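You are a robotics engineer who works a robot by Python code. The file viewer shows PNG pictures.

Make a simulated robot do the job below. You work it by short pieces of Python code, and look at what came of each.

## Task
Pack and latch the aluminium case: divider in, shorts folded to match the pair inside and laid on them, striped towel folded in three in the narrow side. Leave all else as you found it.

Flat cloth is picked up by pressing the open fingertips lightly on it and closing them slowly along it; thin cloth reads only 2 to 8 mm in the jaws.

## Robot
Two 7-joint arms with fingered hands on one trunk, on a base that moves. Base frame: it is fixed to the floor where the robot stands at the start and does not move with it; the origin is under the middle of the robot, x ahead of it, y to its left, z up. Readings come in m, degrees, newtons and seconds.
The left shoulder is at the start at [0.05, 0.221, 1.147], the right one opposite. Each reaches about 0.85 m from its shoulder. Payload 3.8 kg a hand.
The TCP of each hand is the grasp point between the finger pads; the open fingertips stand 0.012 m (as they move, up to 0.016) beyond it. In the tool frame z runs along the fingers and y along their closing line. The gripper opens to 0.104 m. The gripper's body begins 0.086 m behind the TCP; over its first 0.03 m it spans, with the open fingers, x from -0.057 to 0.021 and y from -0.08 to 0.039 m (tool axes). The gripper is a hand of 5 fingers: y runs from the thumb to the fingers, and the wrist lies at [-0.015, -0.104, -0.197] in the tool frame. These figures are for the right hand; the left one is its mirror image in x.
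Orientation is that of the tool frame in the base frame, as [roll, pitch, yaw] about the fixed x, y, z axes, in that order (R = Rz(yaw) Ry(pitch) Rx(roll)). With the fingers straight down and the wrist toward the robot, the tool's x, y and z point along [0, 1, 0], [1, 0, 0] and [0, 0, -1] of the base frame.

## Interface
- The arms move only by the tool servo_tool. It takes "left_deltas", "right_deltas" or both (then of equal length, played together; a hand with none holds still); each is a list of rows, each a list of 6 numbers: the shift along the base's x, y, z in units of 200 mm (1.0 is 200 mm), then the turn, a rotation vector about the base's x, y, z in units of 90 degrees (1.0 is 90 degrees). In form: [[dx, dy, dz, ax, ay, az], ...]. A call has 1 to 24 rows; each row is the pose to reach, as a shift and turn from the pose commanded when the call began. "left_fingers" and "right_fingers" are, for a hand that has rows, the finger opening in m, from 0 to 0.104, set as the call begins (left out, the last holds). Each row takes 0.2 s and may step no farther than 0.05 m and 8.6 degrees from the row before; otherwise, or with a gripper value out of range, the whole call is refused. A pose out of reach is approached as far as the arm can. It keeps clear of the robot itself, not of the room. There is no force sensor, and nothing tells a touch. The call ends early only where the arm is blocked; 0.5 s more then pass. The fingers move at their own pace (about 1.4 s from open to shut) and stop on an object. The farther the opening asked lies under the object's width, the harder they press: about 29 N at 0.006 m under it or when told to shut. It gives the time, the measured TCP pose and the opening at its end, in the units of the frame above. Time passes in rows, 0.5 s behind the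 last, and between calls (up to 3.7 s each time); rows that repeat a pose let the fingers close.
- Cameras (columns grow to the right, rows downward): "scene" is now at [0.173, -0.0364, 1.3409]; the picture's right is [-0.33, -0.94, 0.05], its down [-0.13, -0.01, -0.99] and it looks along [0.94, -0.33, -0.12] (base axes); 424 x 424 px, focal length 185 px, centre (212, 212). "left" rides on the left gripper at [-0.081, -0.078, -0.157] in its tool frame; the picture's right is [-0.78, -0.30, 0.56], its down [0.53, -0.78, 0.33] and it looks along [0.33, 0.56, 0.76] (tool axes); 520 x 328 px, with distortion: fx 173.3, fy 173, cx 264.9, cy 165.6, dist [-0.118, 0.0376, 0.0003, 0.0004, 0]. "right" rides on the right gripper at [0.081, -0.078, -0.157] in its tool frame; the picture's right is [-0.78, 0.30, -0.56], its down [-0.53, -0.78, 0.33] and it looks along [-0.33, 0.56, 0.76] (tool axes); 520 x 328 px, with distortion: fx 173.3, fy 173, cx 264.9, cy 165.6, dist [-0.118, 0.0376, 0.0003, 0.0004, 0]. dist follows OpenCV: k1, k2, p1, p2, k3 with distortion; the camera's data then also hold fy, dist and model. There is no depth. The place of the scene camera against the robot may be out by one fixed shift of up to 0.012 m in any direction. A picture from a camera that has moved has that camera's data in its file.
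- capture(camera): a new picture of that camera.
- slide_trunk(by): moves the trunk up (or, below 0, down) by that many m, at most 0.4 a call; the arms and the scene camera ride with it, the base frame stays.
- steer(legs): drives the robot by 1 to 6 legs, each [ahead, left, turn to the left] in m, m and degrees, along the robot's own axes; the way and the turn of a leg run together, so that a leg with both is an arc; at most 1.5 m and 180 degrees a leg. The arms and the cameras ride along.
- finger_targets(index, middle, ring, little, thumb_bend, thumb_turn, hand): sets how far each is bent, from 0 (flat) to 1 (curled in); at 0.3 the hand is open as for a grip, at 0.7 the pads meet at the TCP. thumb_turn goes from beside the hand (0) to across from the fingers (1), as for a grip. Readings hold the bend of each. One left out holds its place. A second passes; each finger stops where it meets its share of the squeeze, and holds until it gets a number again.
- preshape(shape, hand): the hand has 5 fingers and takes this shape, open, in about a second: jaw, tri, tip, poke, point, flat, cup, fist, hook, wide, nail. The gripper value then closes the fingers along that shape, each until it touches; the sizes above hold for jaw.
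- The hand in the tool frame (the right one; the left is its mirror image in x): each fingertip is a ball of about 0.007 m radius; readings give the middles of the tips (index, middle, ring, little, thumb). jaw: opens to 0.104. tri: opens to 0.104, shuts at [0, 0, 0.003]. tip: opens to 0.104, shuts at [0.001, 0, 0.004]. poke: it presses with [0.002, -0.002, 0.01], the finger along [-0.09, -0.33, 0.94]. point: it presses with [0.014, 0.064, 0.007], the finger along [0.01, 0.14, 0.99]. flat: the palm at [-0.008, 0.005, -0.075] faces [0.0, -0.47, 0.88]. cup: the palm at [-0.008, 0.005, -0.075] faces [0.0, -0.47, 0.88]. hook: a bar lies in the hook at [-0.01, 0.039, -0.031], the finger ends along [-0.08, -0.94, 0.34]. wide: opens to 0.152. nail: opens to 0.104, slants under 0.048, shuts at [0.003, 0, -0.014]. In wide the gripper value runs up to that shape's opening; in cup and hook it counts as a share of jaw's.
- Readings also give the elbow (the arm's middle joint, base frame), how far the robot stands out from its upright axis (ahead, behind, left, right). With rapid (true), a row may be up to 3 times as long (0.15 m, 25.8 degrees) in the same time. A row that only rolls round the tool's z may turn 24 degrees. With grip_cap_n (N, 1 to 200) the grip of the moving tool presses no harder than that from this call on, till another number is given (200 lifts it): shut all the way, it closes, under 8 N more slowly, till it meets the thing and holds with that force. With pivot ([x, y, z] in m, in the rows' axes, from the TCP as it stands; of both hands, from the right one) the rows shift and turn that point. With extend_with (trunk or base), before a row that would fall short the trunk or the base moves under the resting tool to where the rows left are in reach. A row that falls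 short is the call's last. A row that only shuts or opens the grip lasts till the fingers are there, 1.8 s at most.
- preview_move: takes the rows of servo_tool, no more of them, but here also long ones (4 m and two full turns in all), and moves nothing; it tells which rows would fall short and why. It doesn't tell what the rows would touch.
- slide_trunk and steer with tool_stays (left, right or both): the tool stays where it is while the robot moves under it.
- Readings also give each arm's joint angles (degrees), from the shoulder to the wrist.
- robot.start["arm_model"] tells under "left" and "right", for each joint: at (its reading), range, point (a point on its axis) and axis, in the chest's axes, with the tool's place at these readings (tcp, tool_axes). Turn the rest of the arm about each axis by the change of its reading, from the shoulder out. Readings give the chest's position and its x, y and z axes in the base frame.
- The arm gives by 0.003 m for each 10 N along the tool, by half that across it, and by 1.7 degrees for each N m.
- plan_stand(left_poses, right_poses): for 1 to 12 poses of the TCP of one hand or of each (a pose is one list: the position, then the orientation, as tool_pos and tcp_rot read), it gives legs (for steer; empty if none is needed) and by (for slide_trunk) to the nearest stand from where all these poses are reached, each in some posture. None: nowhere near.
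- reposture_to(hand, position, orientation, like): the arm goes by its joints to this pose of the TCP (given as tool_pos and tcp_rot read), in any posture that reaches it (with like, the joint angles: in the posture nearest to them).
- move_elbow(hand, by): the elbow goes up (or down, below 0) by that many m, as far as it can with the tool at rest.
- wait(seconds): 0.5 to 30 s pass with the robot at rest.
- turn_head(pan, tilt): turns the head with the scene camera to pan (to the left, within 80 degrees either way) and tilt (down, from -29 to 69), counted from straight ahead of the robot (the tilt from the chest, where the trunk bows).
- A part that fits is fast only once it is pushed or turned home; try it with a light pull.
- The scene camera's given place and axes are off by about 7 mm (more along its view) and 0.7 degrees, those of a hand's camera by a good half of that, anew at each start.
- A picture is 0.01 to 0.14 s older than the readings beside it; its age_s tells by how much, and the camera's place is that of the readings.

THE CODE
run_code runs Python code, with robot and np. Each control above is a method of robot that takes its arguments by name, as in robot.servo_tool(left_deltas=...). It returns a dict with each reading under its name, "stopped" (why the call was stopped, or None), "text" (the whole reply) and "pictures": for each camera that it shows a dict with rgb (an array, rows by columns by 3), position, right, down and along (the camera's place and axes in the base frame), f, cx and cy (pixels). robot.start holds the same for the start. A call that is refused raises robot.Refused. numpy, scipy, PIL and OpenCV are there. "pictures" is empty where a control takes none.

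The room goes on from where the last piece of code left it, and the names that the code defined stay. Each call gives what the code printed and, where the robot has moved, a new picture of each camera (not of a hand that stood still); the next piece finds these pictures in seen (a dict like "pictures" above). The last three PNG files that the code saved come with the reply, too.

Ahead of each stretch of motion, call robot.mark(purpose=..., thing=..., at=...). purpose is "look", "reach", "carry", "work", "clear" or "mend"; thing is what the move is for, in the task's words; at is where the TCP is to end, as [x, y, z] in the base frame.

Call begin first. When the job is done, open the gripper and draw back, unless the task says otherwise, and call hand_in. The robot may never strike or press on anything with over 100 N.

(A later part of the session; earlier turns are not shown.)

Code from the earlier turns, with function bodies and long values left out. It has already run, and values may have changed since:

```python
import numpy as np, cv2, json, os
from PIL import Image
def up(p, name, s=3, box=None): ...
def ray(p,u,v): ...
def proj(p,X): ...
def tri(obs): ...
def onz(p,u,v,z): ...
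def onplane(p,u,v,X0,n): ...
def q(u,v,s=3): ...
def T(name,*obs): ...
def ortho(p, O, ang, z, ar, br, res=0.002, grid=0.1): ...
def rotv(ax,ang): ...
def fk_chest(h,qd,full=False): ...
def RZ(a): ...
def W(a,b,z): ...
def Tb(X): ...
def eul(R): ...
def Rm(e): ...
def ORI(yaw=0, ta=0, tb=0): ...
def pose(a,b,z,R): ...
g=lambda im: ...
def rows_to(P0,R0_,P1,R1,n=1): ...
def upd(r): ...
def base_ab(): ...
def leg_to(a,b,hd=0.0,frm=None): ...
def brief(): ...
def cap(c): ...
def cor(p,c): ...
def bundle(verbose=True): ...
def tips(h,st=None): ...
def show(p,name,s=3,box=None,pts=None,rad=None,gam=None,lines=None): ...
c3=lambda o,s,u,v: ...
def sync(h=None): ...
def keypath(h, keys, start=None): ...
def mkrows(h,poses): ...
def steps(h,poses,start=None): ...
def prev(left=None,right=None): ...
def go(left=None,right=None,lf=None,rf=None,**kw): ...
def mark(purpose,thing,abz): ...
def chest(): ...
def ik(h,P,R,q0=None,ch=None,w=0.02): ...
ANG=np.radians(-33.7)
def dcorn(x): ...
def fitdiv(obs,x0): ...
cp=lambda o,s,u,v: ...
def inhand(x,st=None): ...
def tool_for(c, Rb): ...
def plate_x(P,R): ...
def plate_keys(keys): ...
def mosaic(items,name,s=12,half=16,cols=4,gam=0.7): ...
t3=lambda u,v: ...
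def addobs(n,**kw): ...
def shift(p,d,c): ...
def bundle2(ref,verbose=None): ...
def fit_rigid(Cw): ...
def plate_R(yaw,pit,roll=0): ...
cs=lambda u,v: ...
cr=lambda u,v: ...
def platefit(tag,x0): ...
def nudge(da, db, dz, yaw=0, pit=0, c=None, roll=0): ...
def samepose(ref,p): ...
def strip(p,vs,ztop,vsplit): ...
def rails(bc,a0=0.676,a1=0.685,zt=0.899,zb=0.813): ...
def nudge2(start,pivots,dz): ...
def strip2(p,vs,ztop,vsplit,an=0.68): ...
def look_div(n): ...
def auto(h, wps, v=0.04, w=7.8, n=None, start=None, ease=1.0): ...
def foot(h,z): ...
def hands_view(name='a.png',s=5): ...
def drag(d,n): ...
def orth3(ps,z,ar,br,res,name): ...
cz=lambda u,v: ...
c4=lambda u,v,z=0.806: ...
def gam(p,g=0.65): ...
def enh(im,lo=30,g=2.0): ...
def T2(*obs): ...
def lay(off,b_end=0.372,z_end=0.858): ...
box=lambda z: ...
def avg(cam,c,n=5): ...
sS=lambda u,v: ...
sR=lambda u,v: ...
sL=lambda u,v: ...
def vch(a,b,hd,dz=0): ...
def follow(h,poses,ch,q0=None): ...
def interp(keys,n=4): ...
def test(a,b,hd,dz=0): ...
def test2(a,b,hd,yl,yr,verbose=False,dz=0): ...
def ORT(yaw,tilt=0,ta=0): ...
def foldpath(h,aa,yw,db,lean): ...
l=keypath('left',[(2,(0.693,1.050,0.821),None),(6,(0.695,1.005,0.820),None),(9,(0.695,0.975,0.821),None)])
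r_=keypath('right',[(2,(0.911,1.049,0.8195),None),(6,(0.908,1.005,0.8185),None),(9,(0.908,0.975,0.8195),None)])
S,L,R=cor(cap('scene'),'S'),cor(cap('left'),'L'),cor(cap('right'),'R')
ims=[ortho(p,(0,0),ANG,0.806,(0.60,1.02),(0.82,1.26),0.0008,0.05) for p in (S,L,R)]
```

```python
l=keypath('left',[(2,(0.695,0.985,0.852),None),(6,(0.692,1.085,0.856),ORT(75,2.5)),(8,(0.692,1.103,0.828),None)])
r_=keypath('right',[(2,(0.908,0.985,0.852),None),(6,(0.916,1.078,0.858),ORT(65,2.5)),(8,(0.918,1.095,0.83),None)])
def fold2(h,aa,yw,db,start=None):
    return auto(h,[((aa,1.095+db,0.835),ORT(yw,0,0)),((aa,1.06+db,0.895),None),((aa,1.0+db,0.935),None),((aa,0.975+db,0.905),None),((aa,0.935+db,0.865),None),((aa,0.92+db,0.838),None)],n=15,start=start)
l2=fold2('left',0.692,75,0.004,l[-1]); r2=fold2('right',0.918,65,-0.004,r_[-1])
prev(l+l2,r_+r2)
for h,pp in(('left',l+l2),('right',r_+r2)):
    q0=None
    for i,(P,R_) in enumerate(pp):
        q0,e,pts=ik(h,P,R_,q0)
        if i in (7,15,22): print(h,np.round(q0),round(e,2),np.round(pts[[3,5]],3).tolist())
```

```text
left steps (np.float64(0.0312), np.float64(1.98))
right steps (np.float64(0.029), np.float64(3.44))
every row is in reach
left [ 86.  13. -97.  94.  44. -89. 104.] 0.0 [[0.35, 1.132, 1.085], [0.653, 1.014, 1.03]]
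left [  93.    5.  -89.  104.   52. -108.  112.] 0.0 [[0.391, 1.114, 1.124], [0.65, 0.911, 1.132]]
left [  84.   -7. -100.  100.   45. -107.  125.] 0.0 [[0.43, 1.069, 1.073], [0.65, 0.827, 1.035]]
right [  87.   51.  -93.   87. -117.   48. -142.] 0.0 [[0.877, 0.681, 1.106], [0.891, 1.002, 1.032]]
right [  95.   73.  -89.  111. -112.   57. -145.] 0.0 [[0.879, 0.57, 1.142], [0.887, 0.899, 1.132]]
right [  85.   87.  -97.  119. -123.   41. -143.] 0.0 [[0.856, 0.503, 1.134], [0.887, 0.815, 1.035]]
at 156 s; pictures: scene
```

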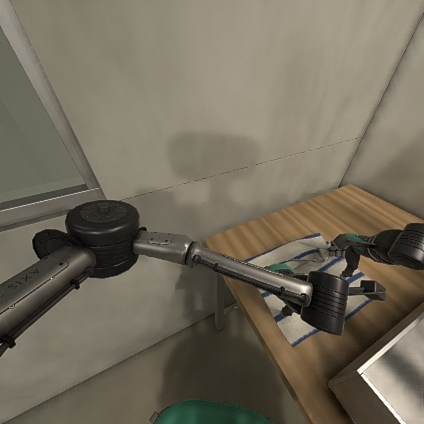

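```python
mark('reach','striped towel',(0.918,1.095,0.812))
r=go(l,r_,lf=0.026,rf=0.026); print(Tb(tips('left')),Tb(tips('right')))
S,L,R=cor(cap('scene'),'S'),cor(cap('left'),'L'),cor(cap('right'),'R')
Image.fromarray(np.hstack([show(L,None,5,(190,100,370,280),pts=foot('left',0.806),gam=0.7),show(R,None,5,(160,100,340,280),pts=foot('right',0.806),gam=0.7)])).save('a.png')
ims=[ortho(p,(0,0),ANG,0.806,(0.60,1.02),(0.82,1.26),0.0008,0.05) for p in (S,L,R)]
Image.fromarray(enh(np.hstack(ims),0,1.4)).save('b.png')
```

```text
left err mm [-2.  -0.2 -0.5] deg [-0.   0.  -0.3] open 0.0258
right err mm [-1.2 -0.1 -0.1] deg [ 0.  -0.1 -0.3] open 0.0268
[[0.7006 1.1204 0.8227]
 [0.6846 1.1247 0.8227]
 [0.6693 1.1287 0.8265]
 [0.6542 1.1375 0.8385]
 [0.6849 1.0821 0.8253]] [[0.9201 1.1153 0.8252]
 [0.9349 1.1078 0.8252]
 [0.9495 1.1009 0.8282]
 [0.9658 1.0984 0.8409]
 [0.9084 1.076  0.8281]]
at 159 s; pictures: scene, right, left, a.png, b.png
```

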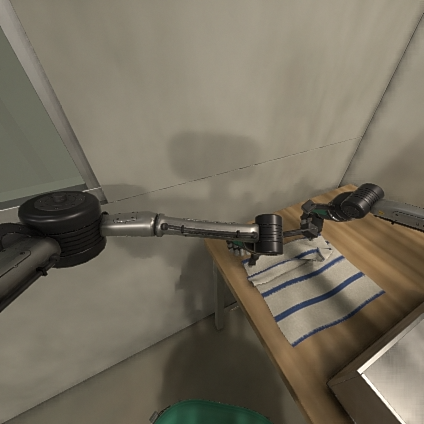

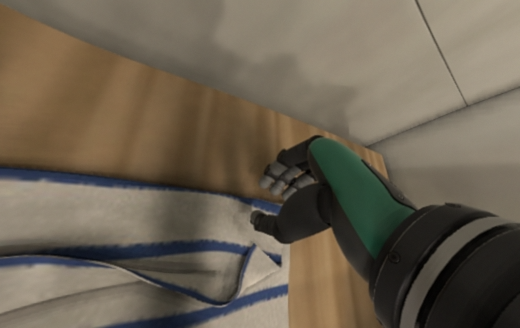

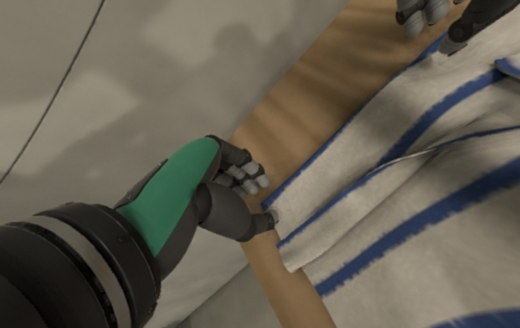

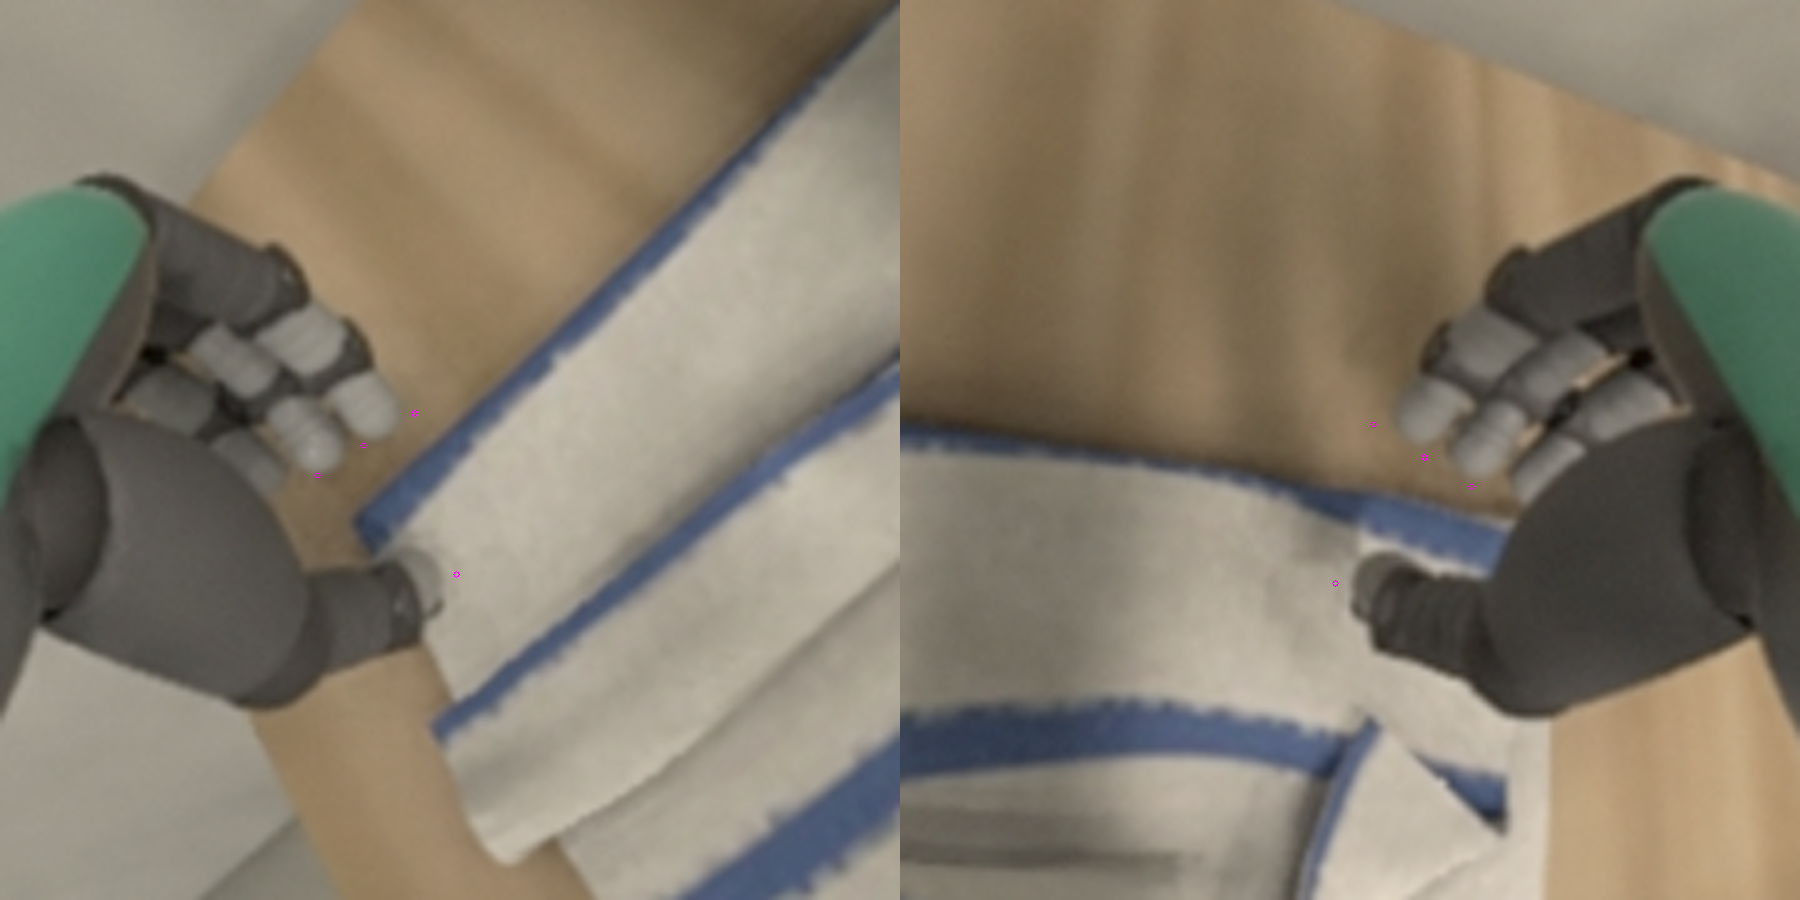

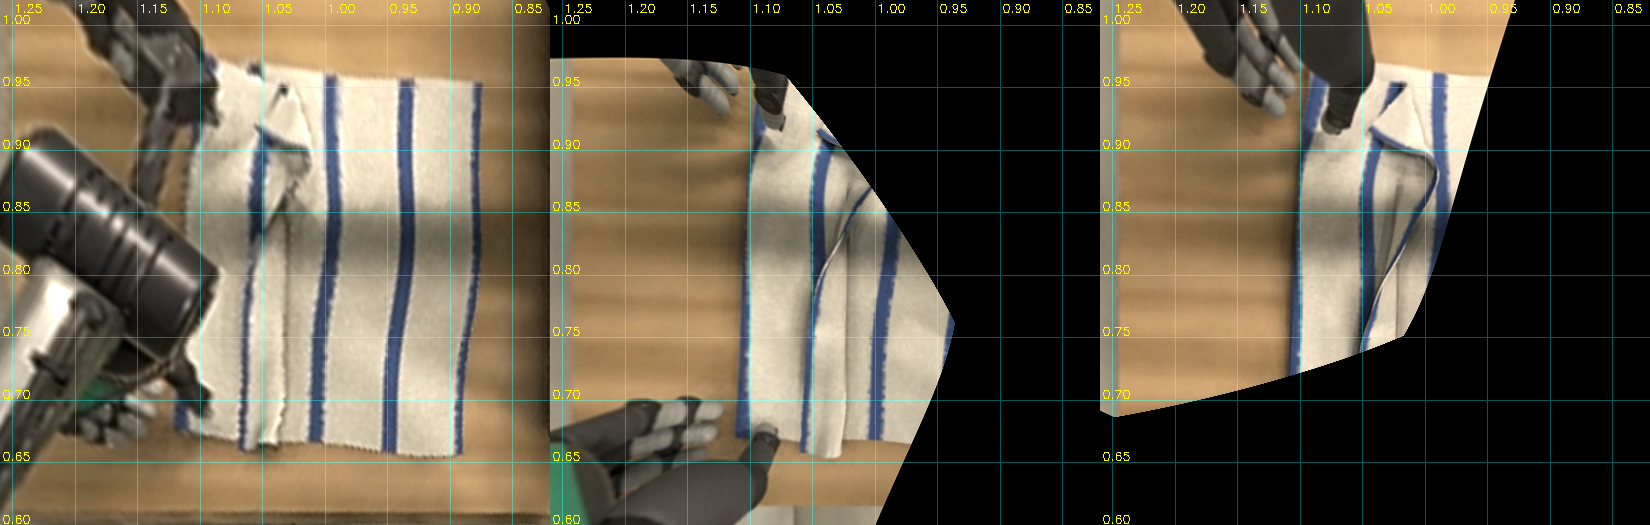

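```python
l=keypath('left',[(3,(0.697,1.101,0.8105),ORT(75,2))])
r_=keypath('right',[(3,(0.918,1.091,0.809),ORT(65,2))])
r=go(l,r_); print(Tb(tips('left')),Tb(tips('right')))
hands_view();
```

```text
left err mm [-1.9  1.9  1.3] deg [ 0.1 -0.1 -0.1] open 0.0258
right err mm [ 1.7 -0.1  3. ] deg [ 0.3 -0.  -0.1] open 0.0268
[[0.7057 1.1206 0.8072]
 [0.6896 1.1248 0.8072]
 [0.6743 1.1288 0.811 ]
 [0.6591 1.1374 0.8229]
 [0.69   1.0822 0.8094]] [[0.9229 1.1114 0.8075]
 [0.9378 1.1039 0.8075]
 [0.9524 1.0971 0.8105]
 [0.9686 1.0945 0.8231]
 [0.9114 1.0721 0.8099]]
at 160 s; pictures: scene, right, left, a.png
```

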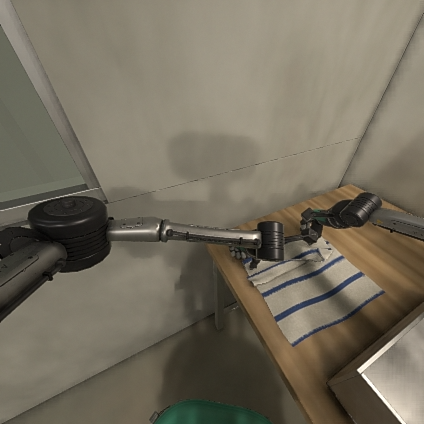

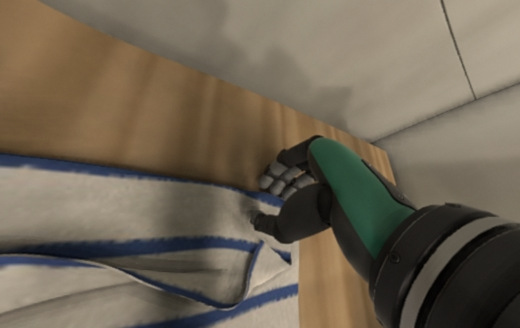

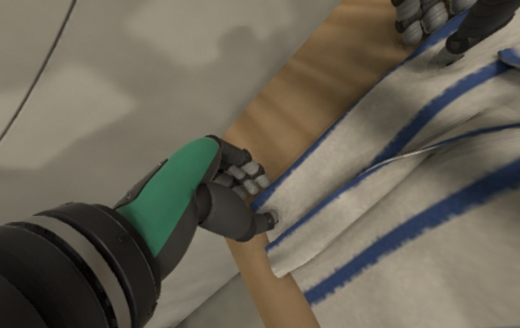

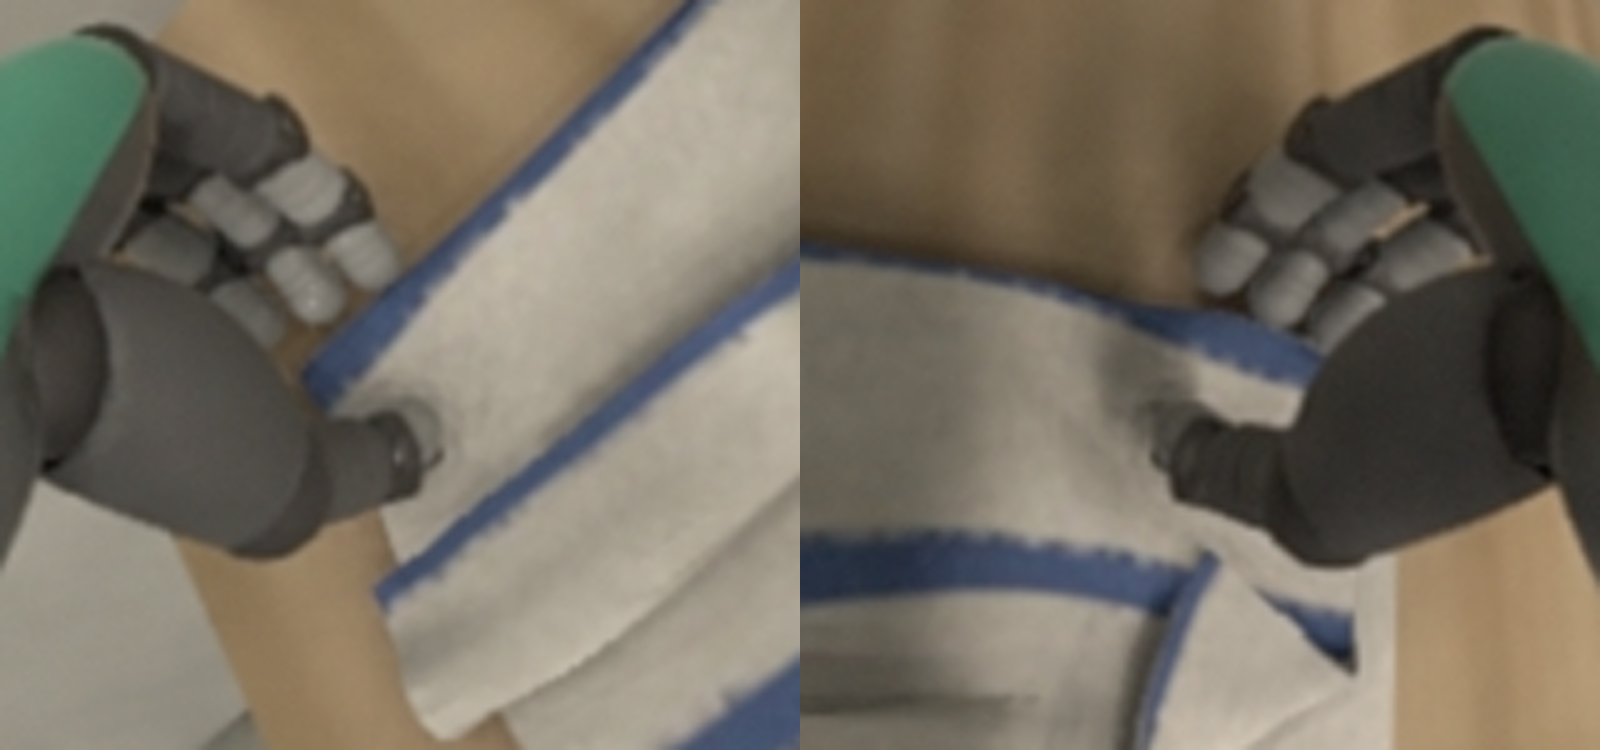

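```python
l=keypath('left',[(2,(0.697,1.100,0.8098),None),(5,(0.697,1.100,0.811),None)])
r_=keypath('right',[(2,(0.918,1.091,0.8088),None),(5,(0.918,1.091,0.8102),None)])
r=go(l,r_,lf=0,rf=0,grip_cap_n=7.5); print(Tb(tips('left')),Tb(tips('right')))
hands_view();
```

```text
left err mm [-1.4  0.3  2.3] deg [ 0.  -0.2 -0.1] open 0.0
right err mm [0.4 0.2 2.8] deg [ 0.1  0.  -0.1] open 0.0001
[[0.703  1.1023 0.8081]
 [0.686  1.1072 0.8082]
 [0.6697 1.1074 0.8113]
 [0.6543 1.1139 0.8254]
 [0.6927 1.091  0.8083]] [[0.9153 1.0993 0.8079]
 [0.9285 1.0887 0.8075]
 [0.9425 1.0791 0.8122]
 [0.9587 1.0752 0.8246]
 [0.9139 1.0834 0.8094]]
at 161 s; pictures: scene, right, left, a.png
```

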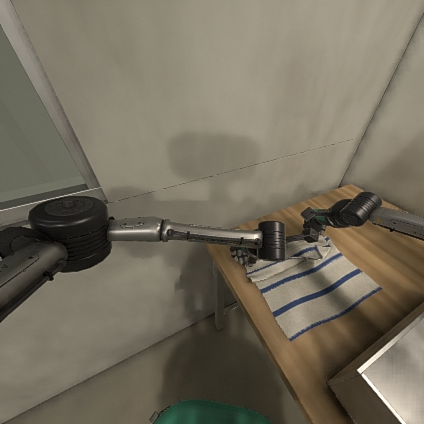

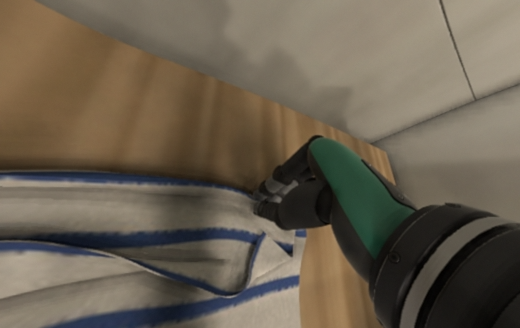

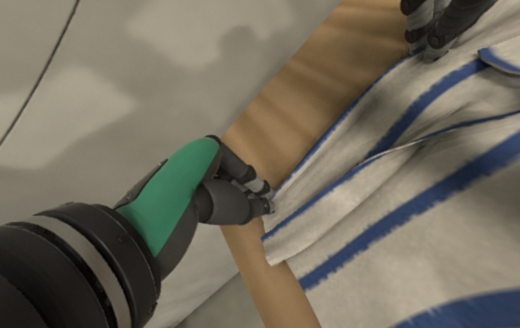

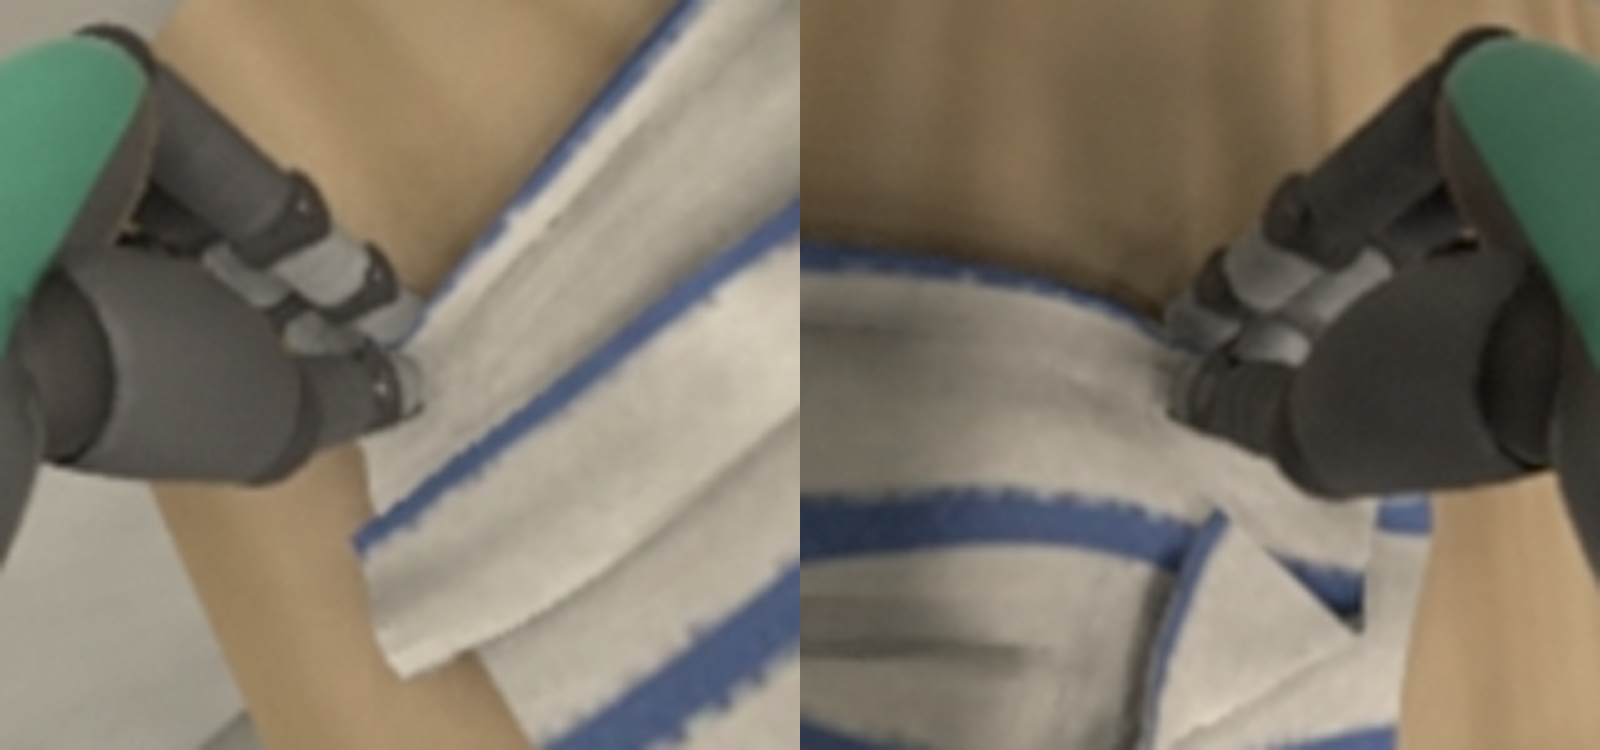

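```python
mark('work','striped towel',(0.918,0.925,0.838))
def up2(h,aa,yw,db): return auto(h,[((aa,1.09+db,0.835),ORT(yw,0,0)),((aa,1.052+db,0.885),None),((aa,0.995+db,0.928),None)],n=9)
l=up2('left',0.697,75,0.004); r_=up2('right',0.918,65,-0.004)
r=go(l,r_,lf=0,rf=0,grip_cap_n=14); brief()
S,L,R=cor(cap('scene'),'S'),cor(cap('left'),'L'),cor(cap('right'),'R')
show(S,'s.png',6,(190,170,410,380),gam=0.7)
Image.fromarray(np.hstack([show(L,None,3,(200,0,520,328),gam=0.7),show(R,None,3,(0,0,320,328),gam=0.7)])).save('a.png')
```

```text
left err mm [-1.7  0.2  0.5] deg [ 0.   0.1 -0.1] open 0.0
right err mm [0.3 0.4 1. ] deg [ 0.2  0.  -0.1] open 0.0001
t 163.9 stopped None base [ 0.379  0.712 56.2  ] chest [0.3862 0.7209 1.1513] trunk [-0.225, 0.231]
left [0.6953 0.9992 0.9285] y [ 0.261  0.965 -0.   ] z [-0.002  0.    -1.   ] open 0.0 q [97.7, 2.8, -93.0, 103.7, 56.0, -105.0, 116.0] elb [0.4  1.11 1.14]
right [0.9183 0.9914 0.929 ] y [0.424 0.906 0.003] z [-0.     0.004 -1.   ] open 0.0001 q [94.9, 75.8, -89.8, 112.9, -112.2, 55.7, -144.7] elb [0.88 0.56 1.14]
at 164 s; pictures: scene, right, left, s.png, a.png
```

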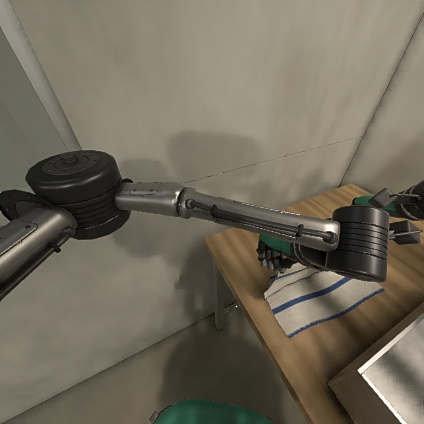

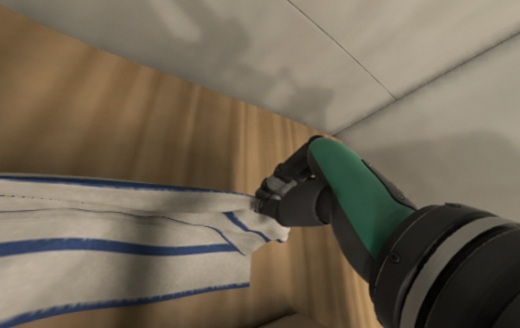

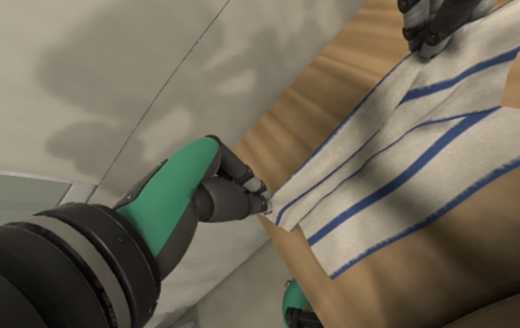

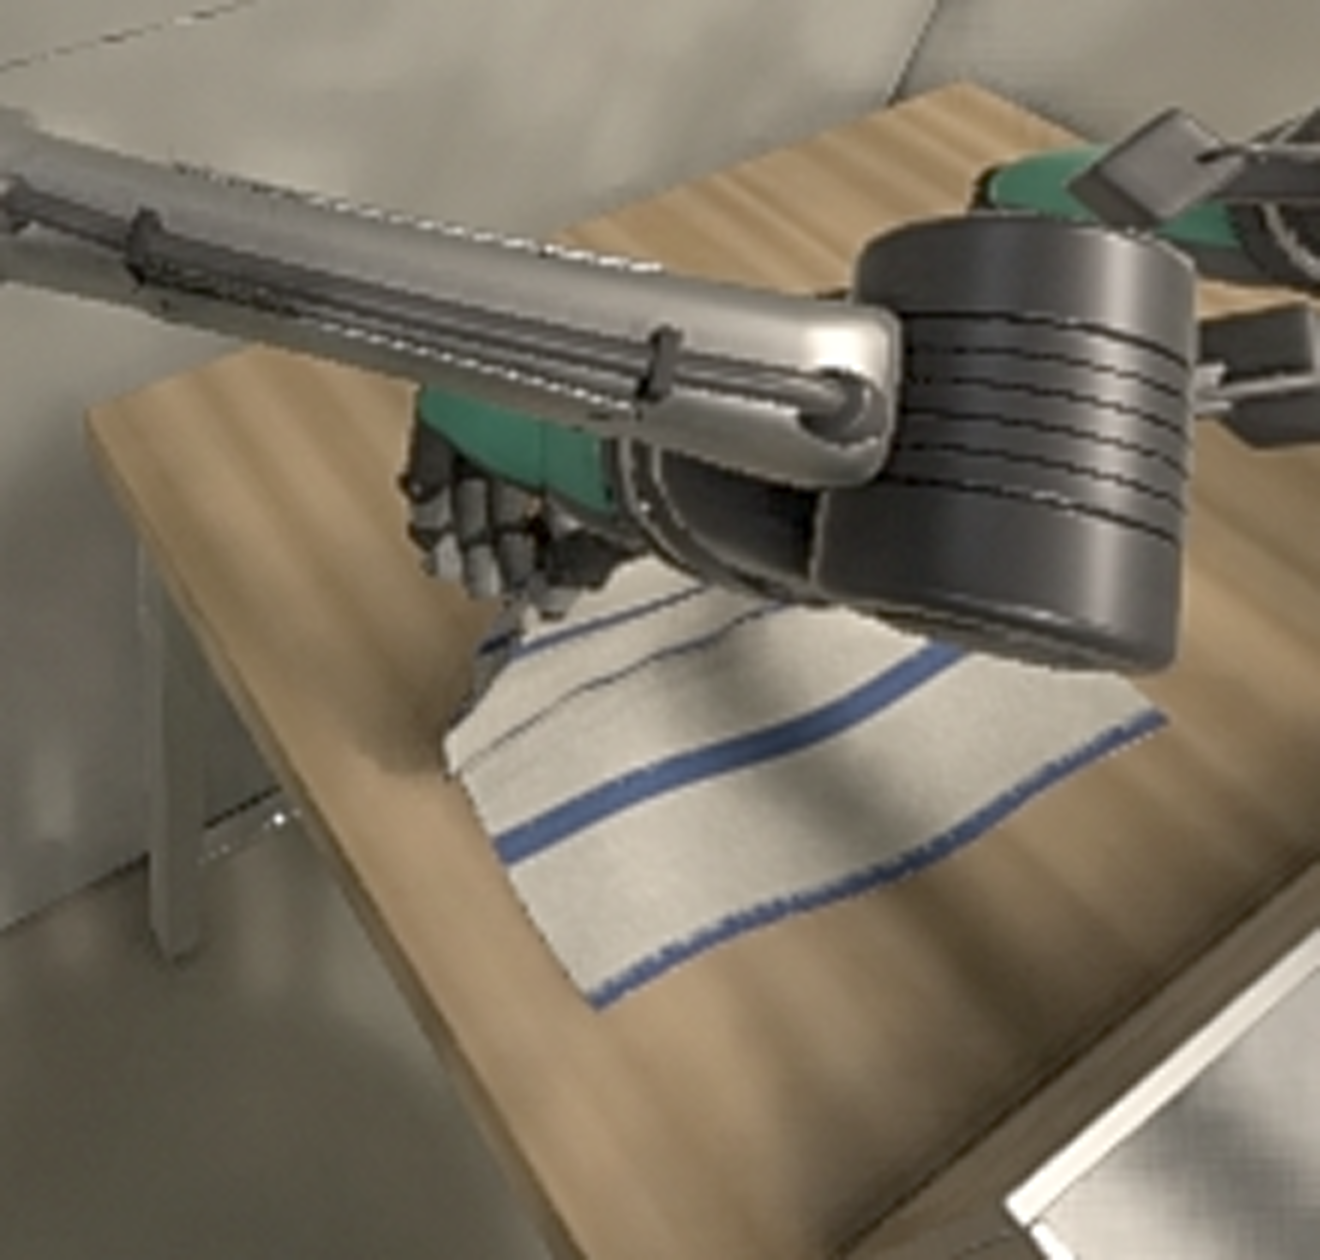

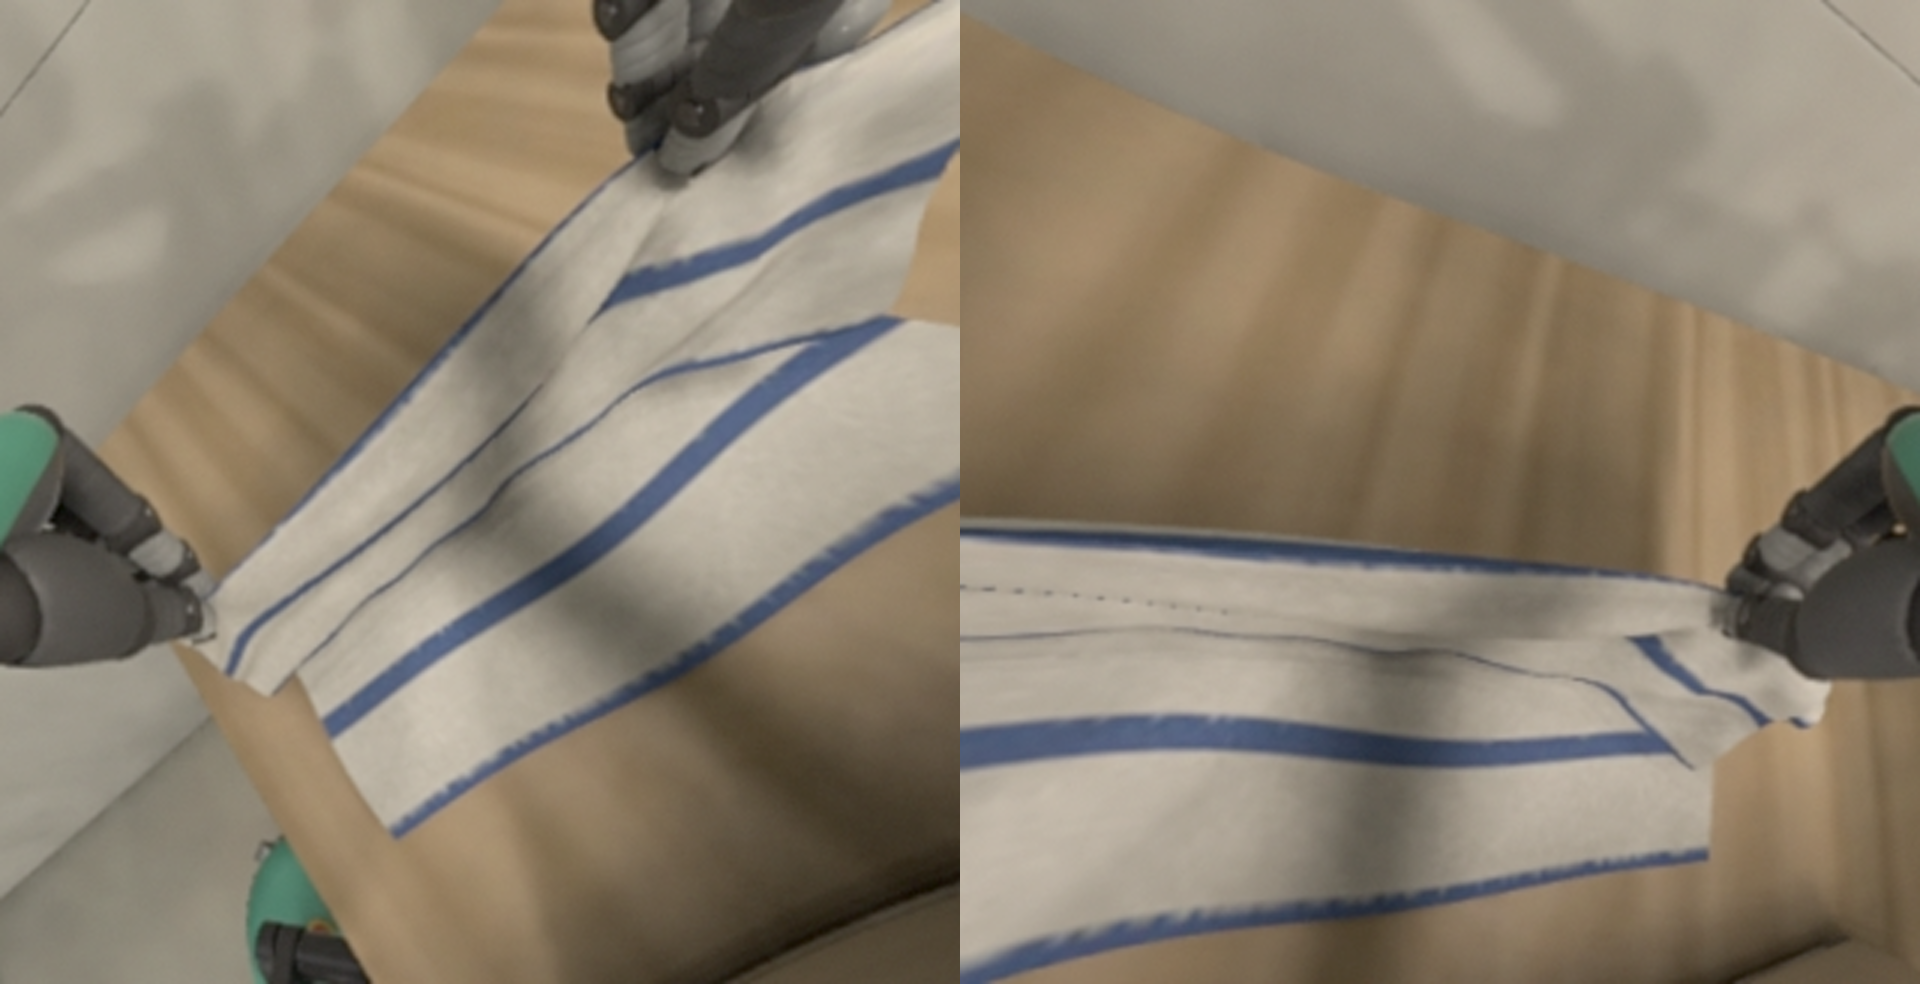

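```python
S49,L49,R49=S,L,R
ims=[ortho(p,(0,0),ANG,0.805,(0.60,1.02),(0.82,1.16),0.0006,0.05) for p in (S,L,R)]
Image.fromarray(enh(np.hstack(ims),0,1.4)).save('b.png')
pl=lambda u,v:(L49,*cp((200,0),3,u,v)); pr=lambda u,v:(R49,*cp((0,0),3,u-960,v)); ps=lambda u,v:(S49,*cp((190,170),6,u,v))
print('near right corner',T2(pl(396,838),ps(597,1010)),Tb(onz(*pl(396,838),0.805)))
print('far right corner',T2(pr(1708,860),ps(1168,718)),Tb(onz(*pr(1708,860),0.805)))
print('flap near corner',T2(pl(275,695),ps(450,775)))
print('flap far corner',T2(pl(893,315),pr(1695,770)))
```

```text
near right corner (array([0.662, 0.902, 0.806]), array([0.0042, 0.0042])) [0.6621 0.8977 0.805 ]
far right corner (array([0.952, 0.877, 0.814]), array([0.003, 0.003])) [0.9592 0.8723 0.805 ]
flap near corner (array([0.659, 0.988, 0.822]), array([0.0054, 0.0054]))
flap far corner (array([0.934, 0.924, 0.843]), array([0., 0.]))
at 164 s; pictures: b.png
```

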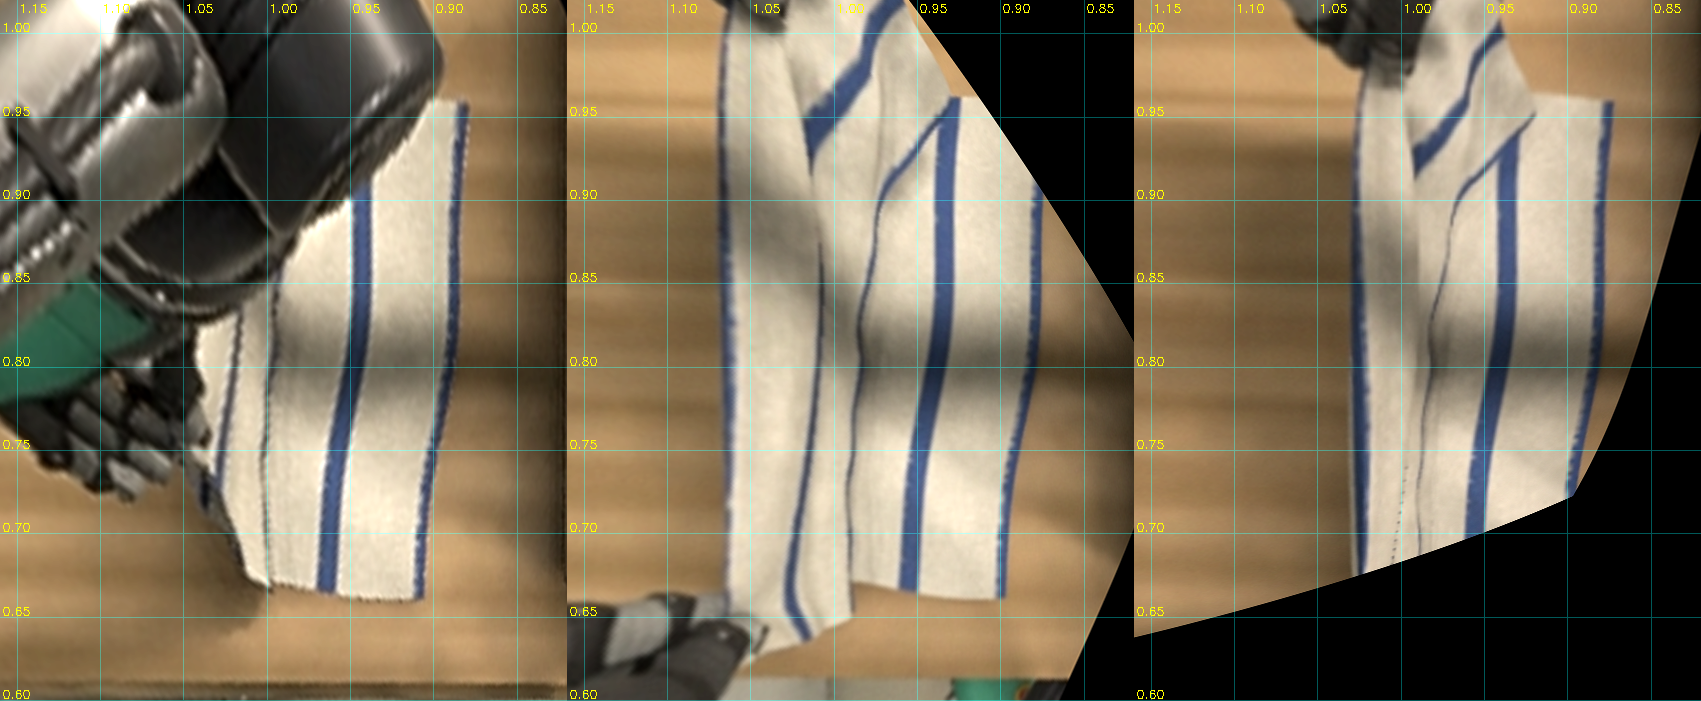

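```python
l=keypath('left',[(5,(0.697,1.010,0.917),None)])
r_=keypath('right',[(5,(0.918,1.000,0.917),ORT(80,0,24))])
rr=prev(l,r_)
q0=None
for P,R_ in r_: q0,e,pts=ik('right',P,R_,q0)
print(np.round(q0),e,np.round(pts[[3,5]],3))
if 'every row is in reach' in rr['text'] and pts[3][2]>1.05:
    r=go(l,r_); brief()
    S,L,R=cor(cap('scene'),'S'),cor(cap('left'),'L'),cor(cap('right'),'R')
    Image.fromarray(np.hstack([show(L,None,3,(200,0,520,328),gam=0.7),show(R,None,3,(0,0,320,328),gam=0.7)])).save('a.png')
    ims=[ortho(p,(0,0),ANG,0.805,(0.60,1.02),(0.82,1.16),0.0006,0.05) for p in (S,L,R)]
    Image.fromarray(enh(np.hstack(ims),0,1.4)).save('b.png')
```

```text
left steps (np.float64(0.004), np.float64(0.0))
right steps (np.float64(0.0037), np.float64(7.28))
every row is in reach
[  88.   86.  -95.  114. -104.   16. -168.] 0.008422606693486536 [[0.859 0.509 1.135]
 [0.915 0.823 1.054]]
left err mm [-0.7  1.5  0. ] deg [-0.   0.2 -0.1] open 0.0
right err mm [ 0.3 -0.5  1.6] deg [ 0.1 -0.2 -0.2] open 0.0001
t 170.2 stopped None base [ 0.379  0.712 56.2  ] chest [0.3861 0.7211 1.1513] trunk [-0.225, 0.231]
left [0.6963 1.0115 0.917 ] y [ 0.26   0.965 -0.002] z [-0.004 -0.001 -1.   ] open 0.0 q [96.8, 4.0, -94.0, 103.0, 54.8, -103.3, 114.8] elb [0.39 1.11 1.14]
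right [0.9183 0.9995 0.9186] y [0.175 0.898 0.403] z [ 0.004  0.408 -0.913] open 0.0001 q [86.1, 86.5, -93.1, 114.7, -104.4, 16.0, -167.4] elb [0.86 0.51 1.14]
at 171 s; pictures: scene, right, left, a.png, b.png
```

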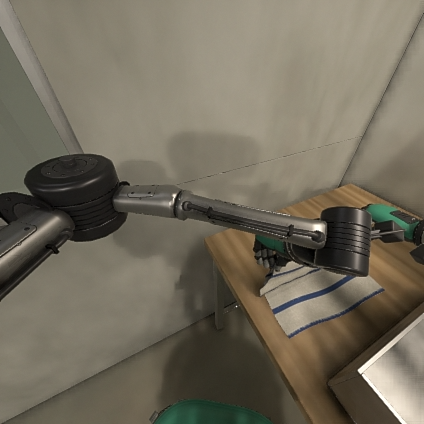

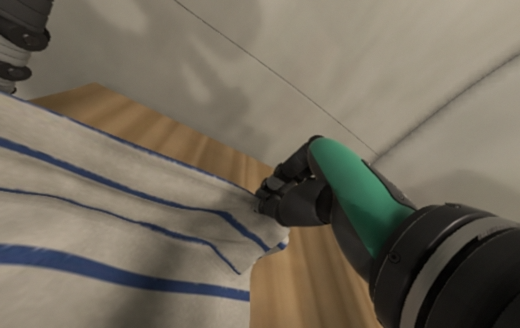

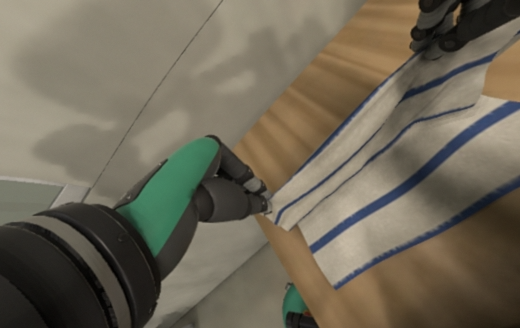

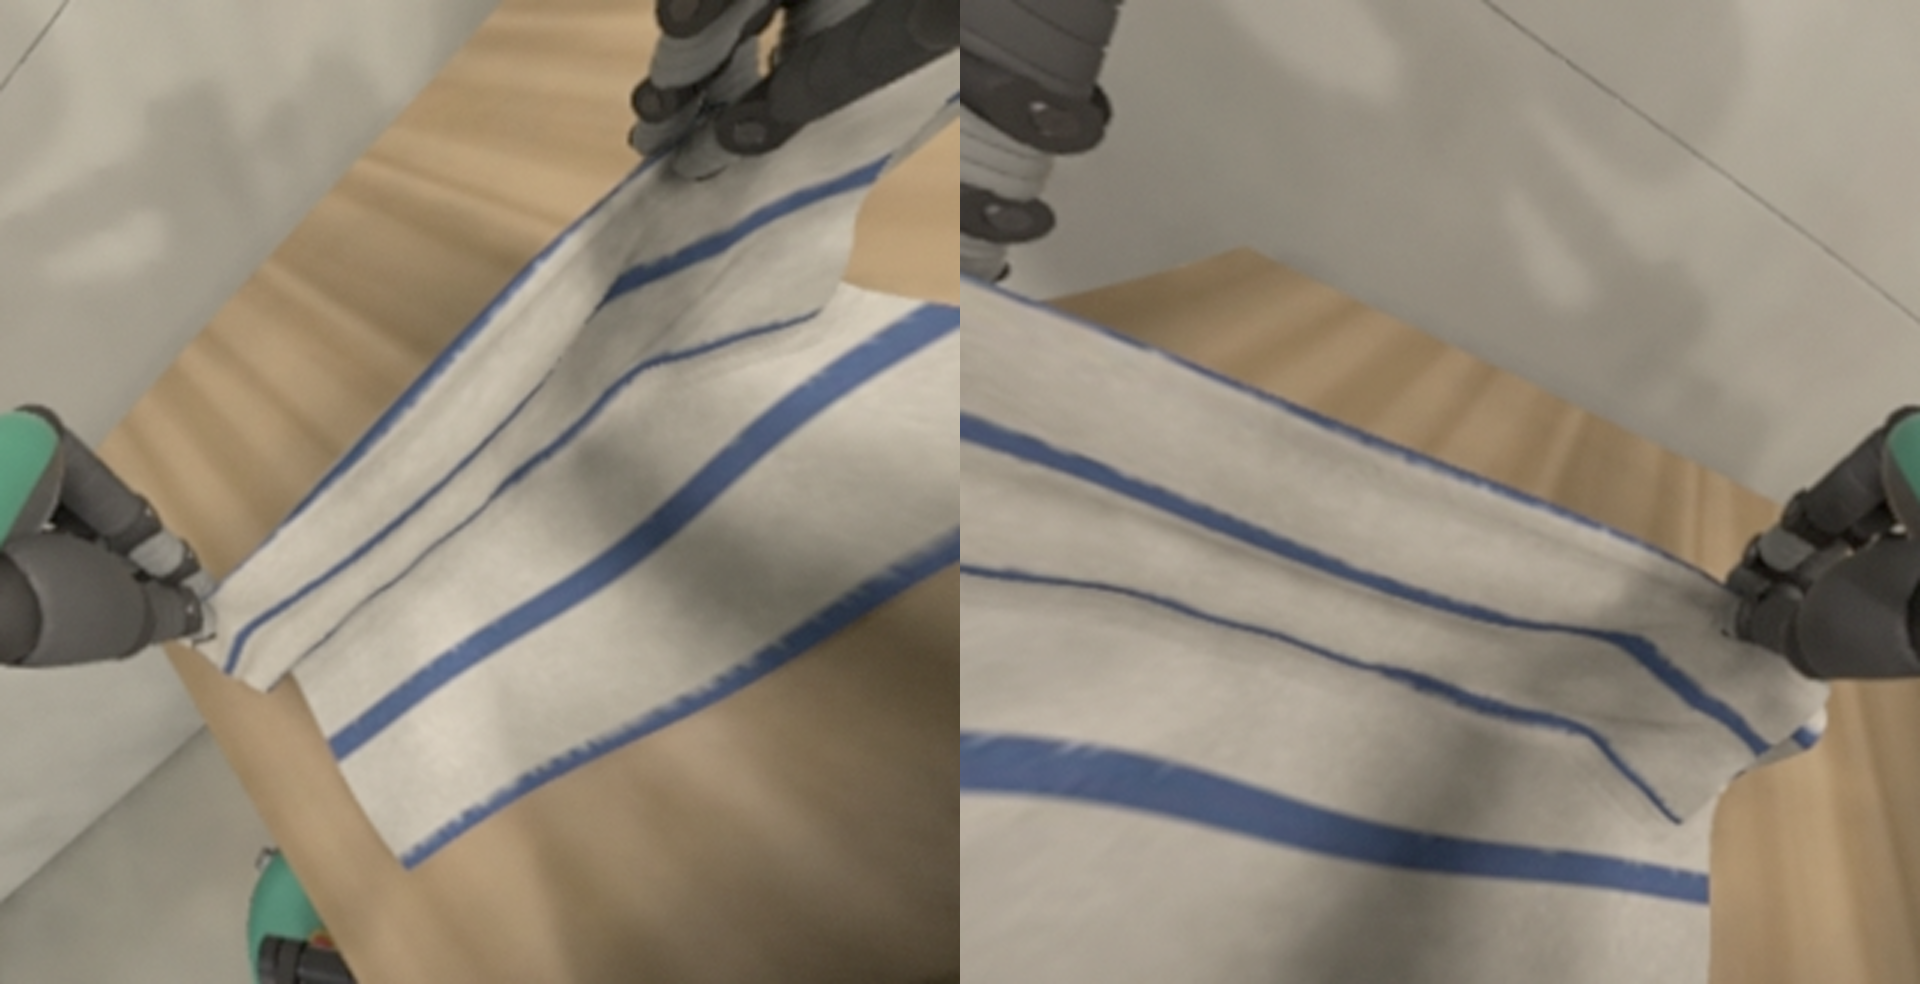

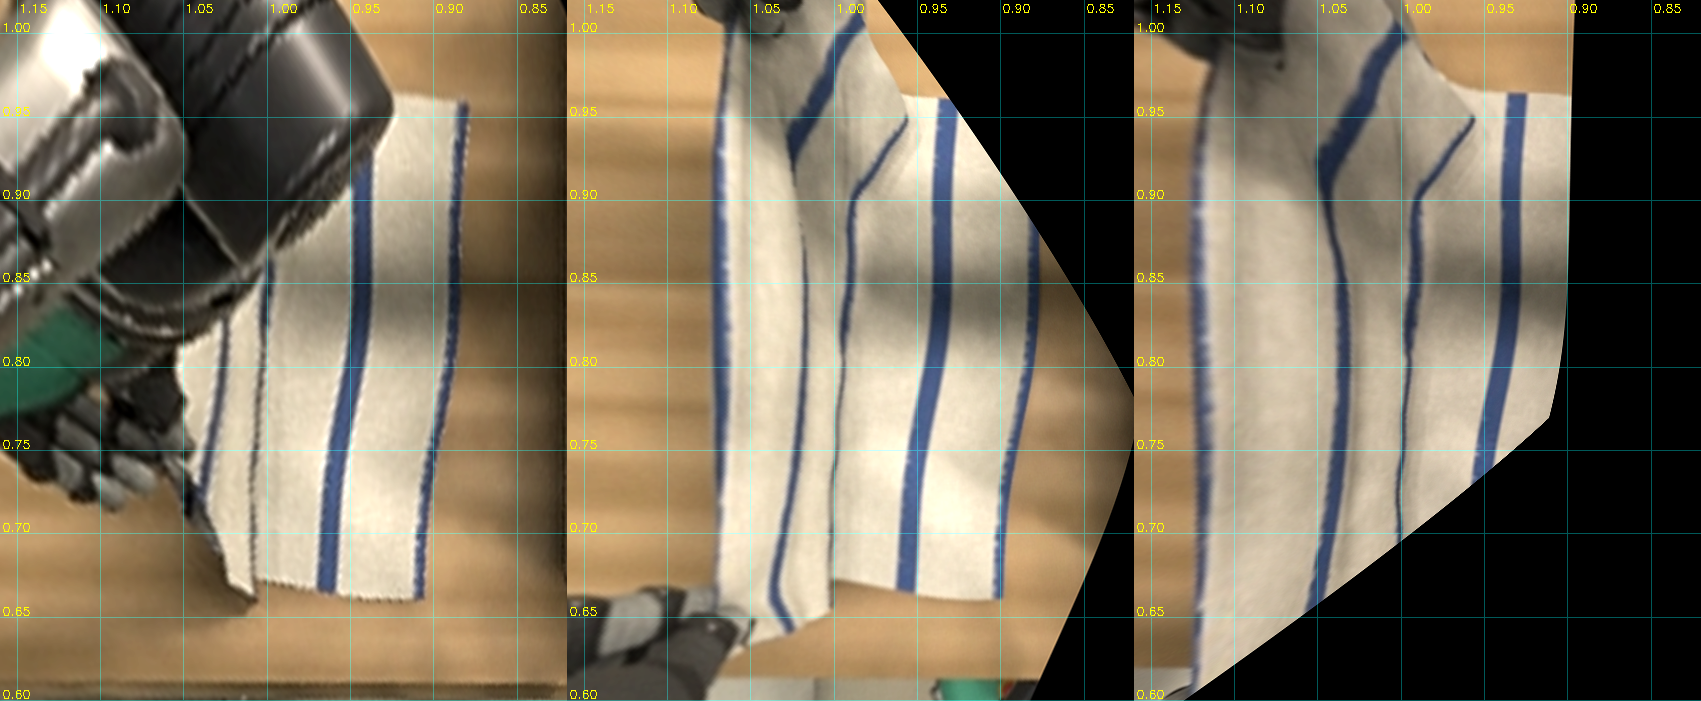

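```python
l=auto('left',[((0.697,0.975,0.908),None),((0.697,0.940,0.880),None),((0.697,0.917,0.840),None)],n=10)
r_=auto('right',[((0.918,0.962,0.908),ORT(77,0,20)),((0.918,0.924,0.881),ORT(70,0,10)),((0.918,0.898,0.842),ORT(65,0,0))],n=10)
rr=prev(l,r_)
q0=None
for P,R_ in r_:
    q0,e,pts=ik('right',P,R_,q0)
    X=Tb(np.array([P+R_@np.array(v) for v in ([-0.03,-0.08,-0.116],[-0.03,-0.064,-0.086],[-0.02,-0.052,-0.05])]))
    print(np.round(q0),round(e,1),np.round(pts[3],2),np.round(X[:,1:],3).tolist())
```

```text
left steps (np.float64(0.0142), np.float64(0.0))
right steps (np.float64(0.0177), np.float64(3.45))
every row is in reach
[  86.   88.  -93.  115. -103.   16. -168.] 0.0 [0.86 0.5  1.14] [[0.868, 0.989], [0.894, 0.968], [0.921, 0.94]]
[  86.   90.  -93.  117. -104.   18. -167.] 0.0 [0.85 0.49 1.14] [[0.853, 0.989], [0.878, 0.966], [0.904, 0.938]]
[  86.   93.  -93.  119. -106.   20. -165.] 0.0 [0.84 0.48 1.14] [[0.839, 0.988], [0.864, 0.965], [0.889, 0.935]]
[  86.   94.  -93.  120. -109.   24. -161.] 0.0 [0.84 0.48 1.14] [[0.831, 0.986], [0.854, 0.962], [0.878, 0.931]]
[  86.   94.  -94.  121. -112.   27. -157.] 0.0 [0.84 0.47 1.14] [[0.825, 0.984], [0.847, 0.959], [0.87, 0.927]]
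[  86.   94.  -94.  122. -114.   30. -154.] 0.0 [0.84 0.47 1.14] [[0.821, 0.981], [0.841, 0.955], [0.862, 0.922]]
[  85.   94.  -94.  122. -116.   33. -151.] 0.0 [0.84 0.48 1.14] [[0.817, 0.977], [0.836, 0.949], [0.855, 0.915]]
[  85.   93.  -94.  122. -118.   36. -149.] 0.0 [0.84 0.48 1.14] [[0.814, 0.97], [0.832, 0.942], [0.849, 0.907]]
[  84.   92.  -95.  122. -120.   39. -146.] 0.0 [0.84 0.48 1.14] [[0.813, 0.962], [0.828, 0.933], [0.844, 0.897]]
[  84.   91.  -95.  122. -121.   41. -145.] 0.0 [0.85 0.49 1.14] [[0.813, 0.958], [0.827, 0.928], [0.842, 0.892]]
at 175 s; pictures: scene
```

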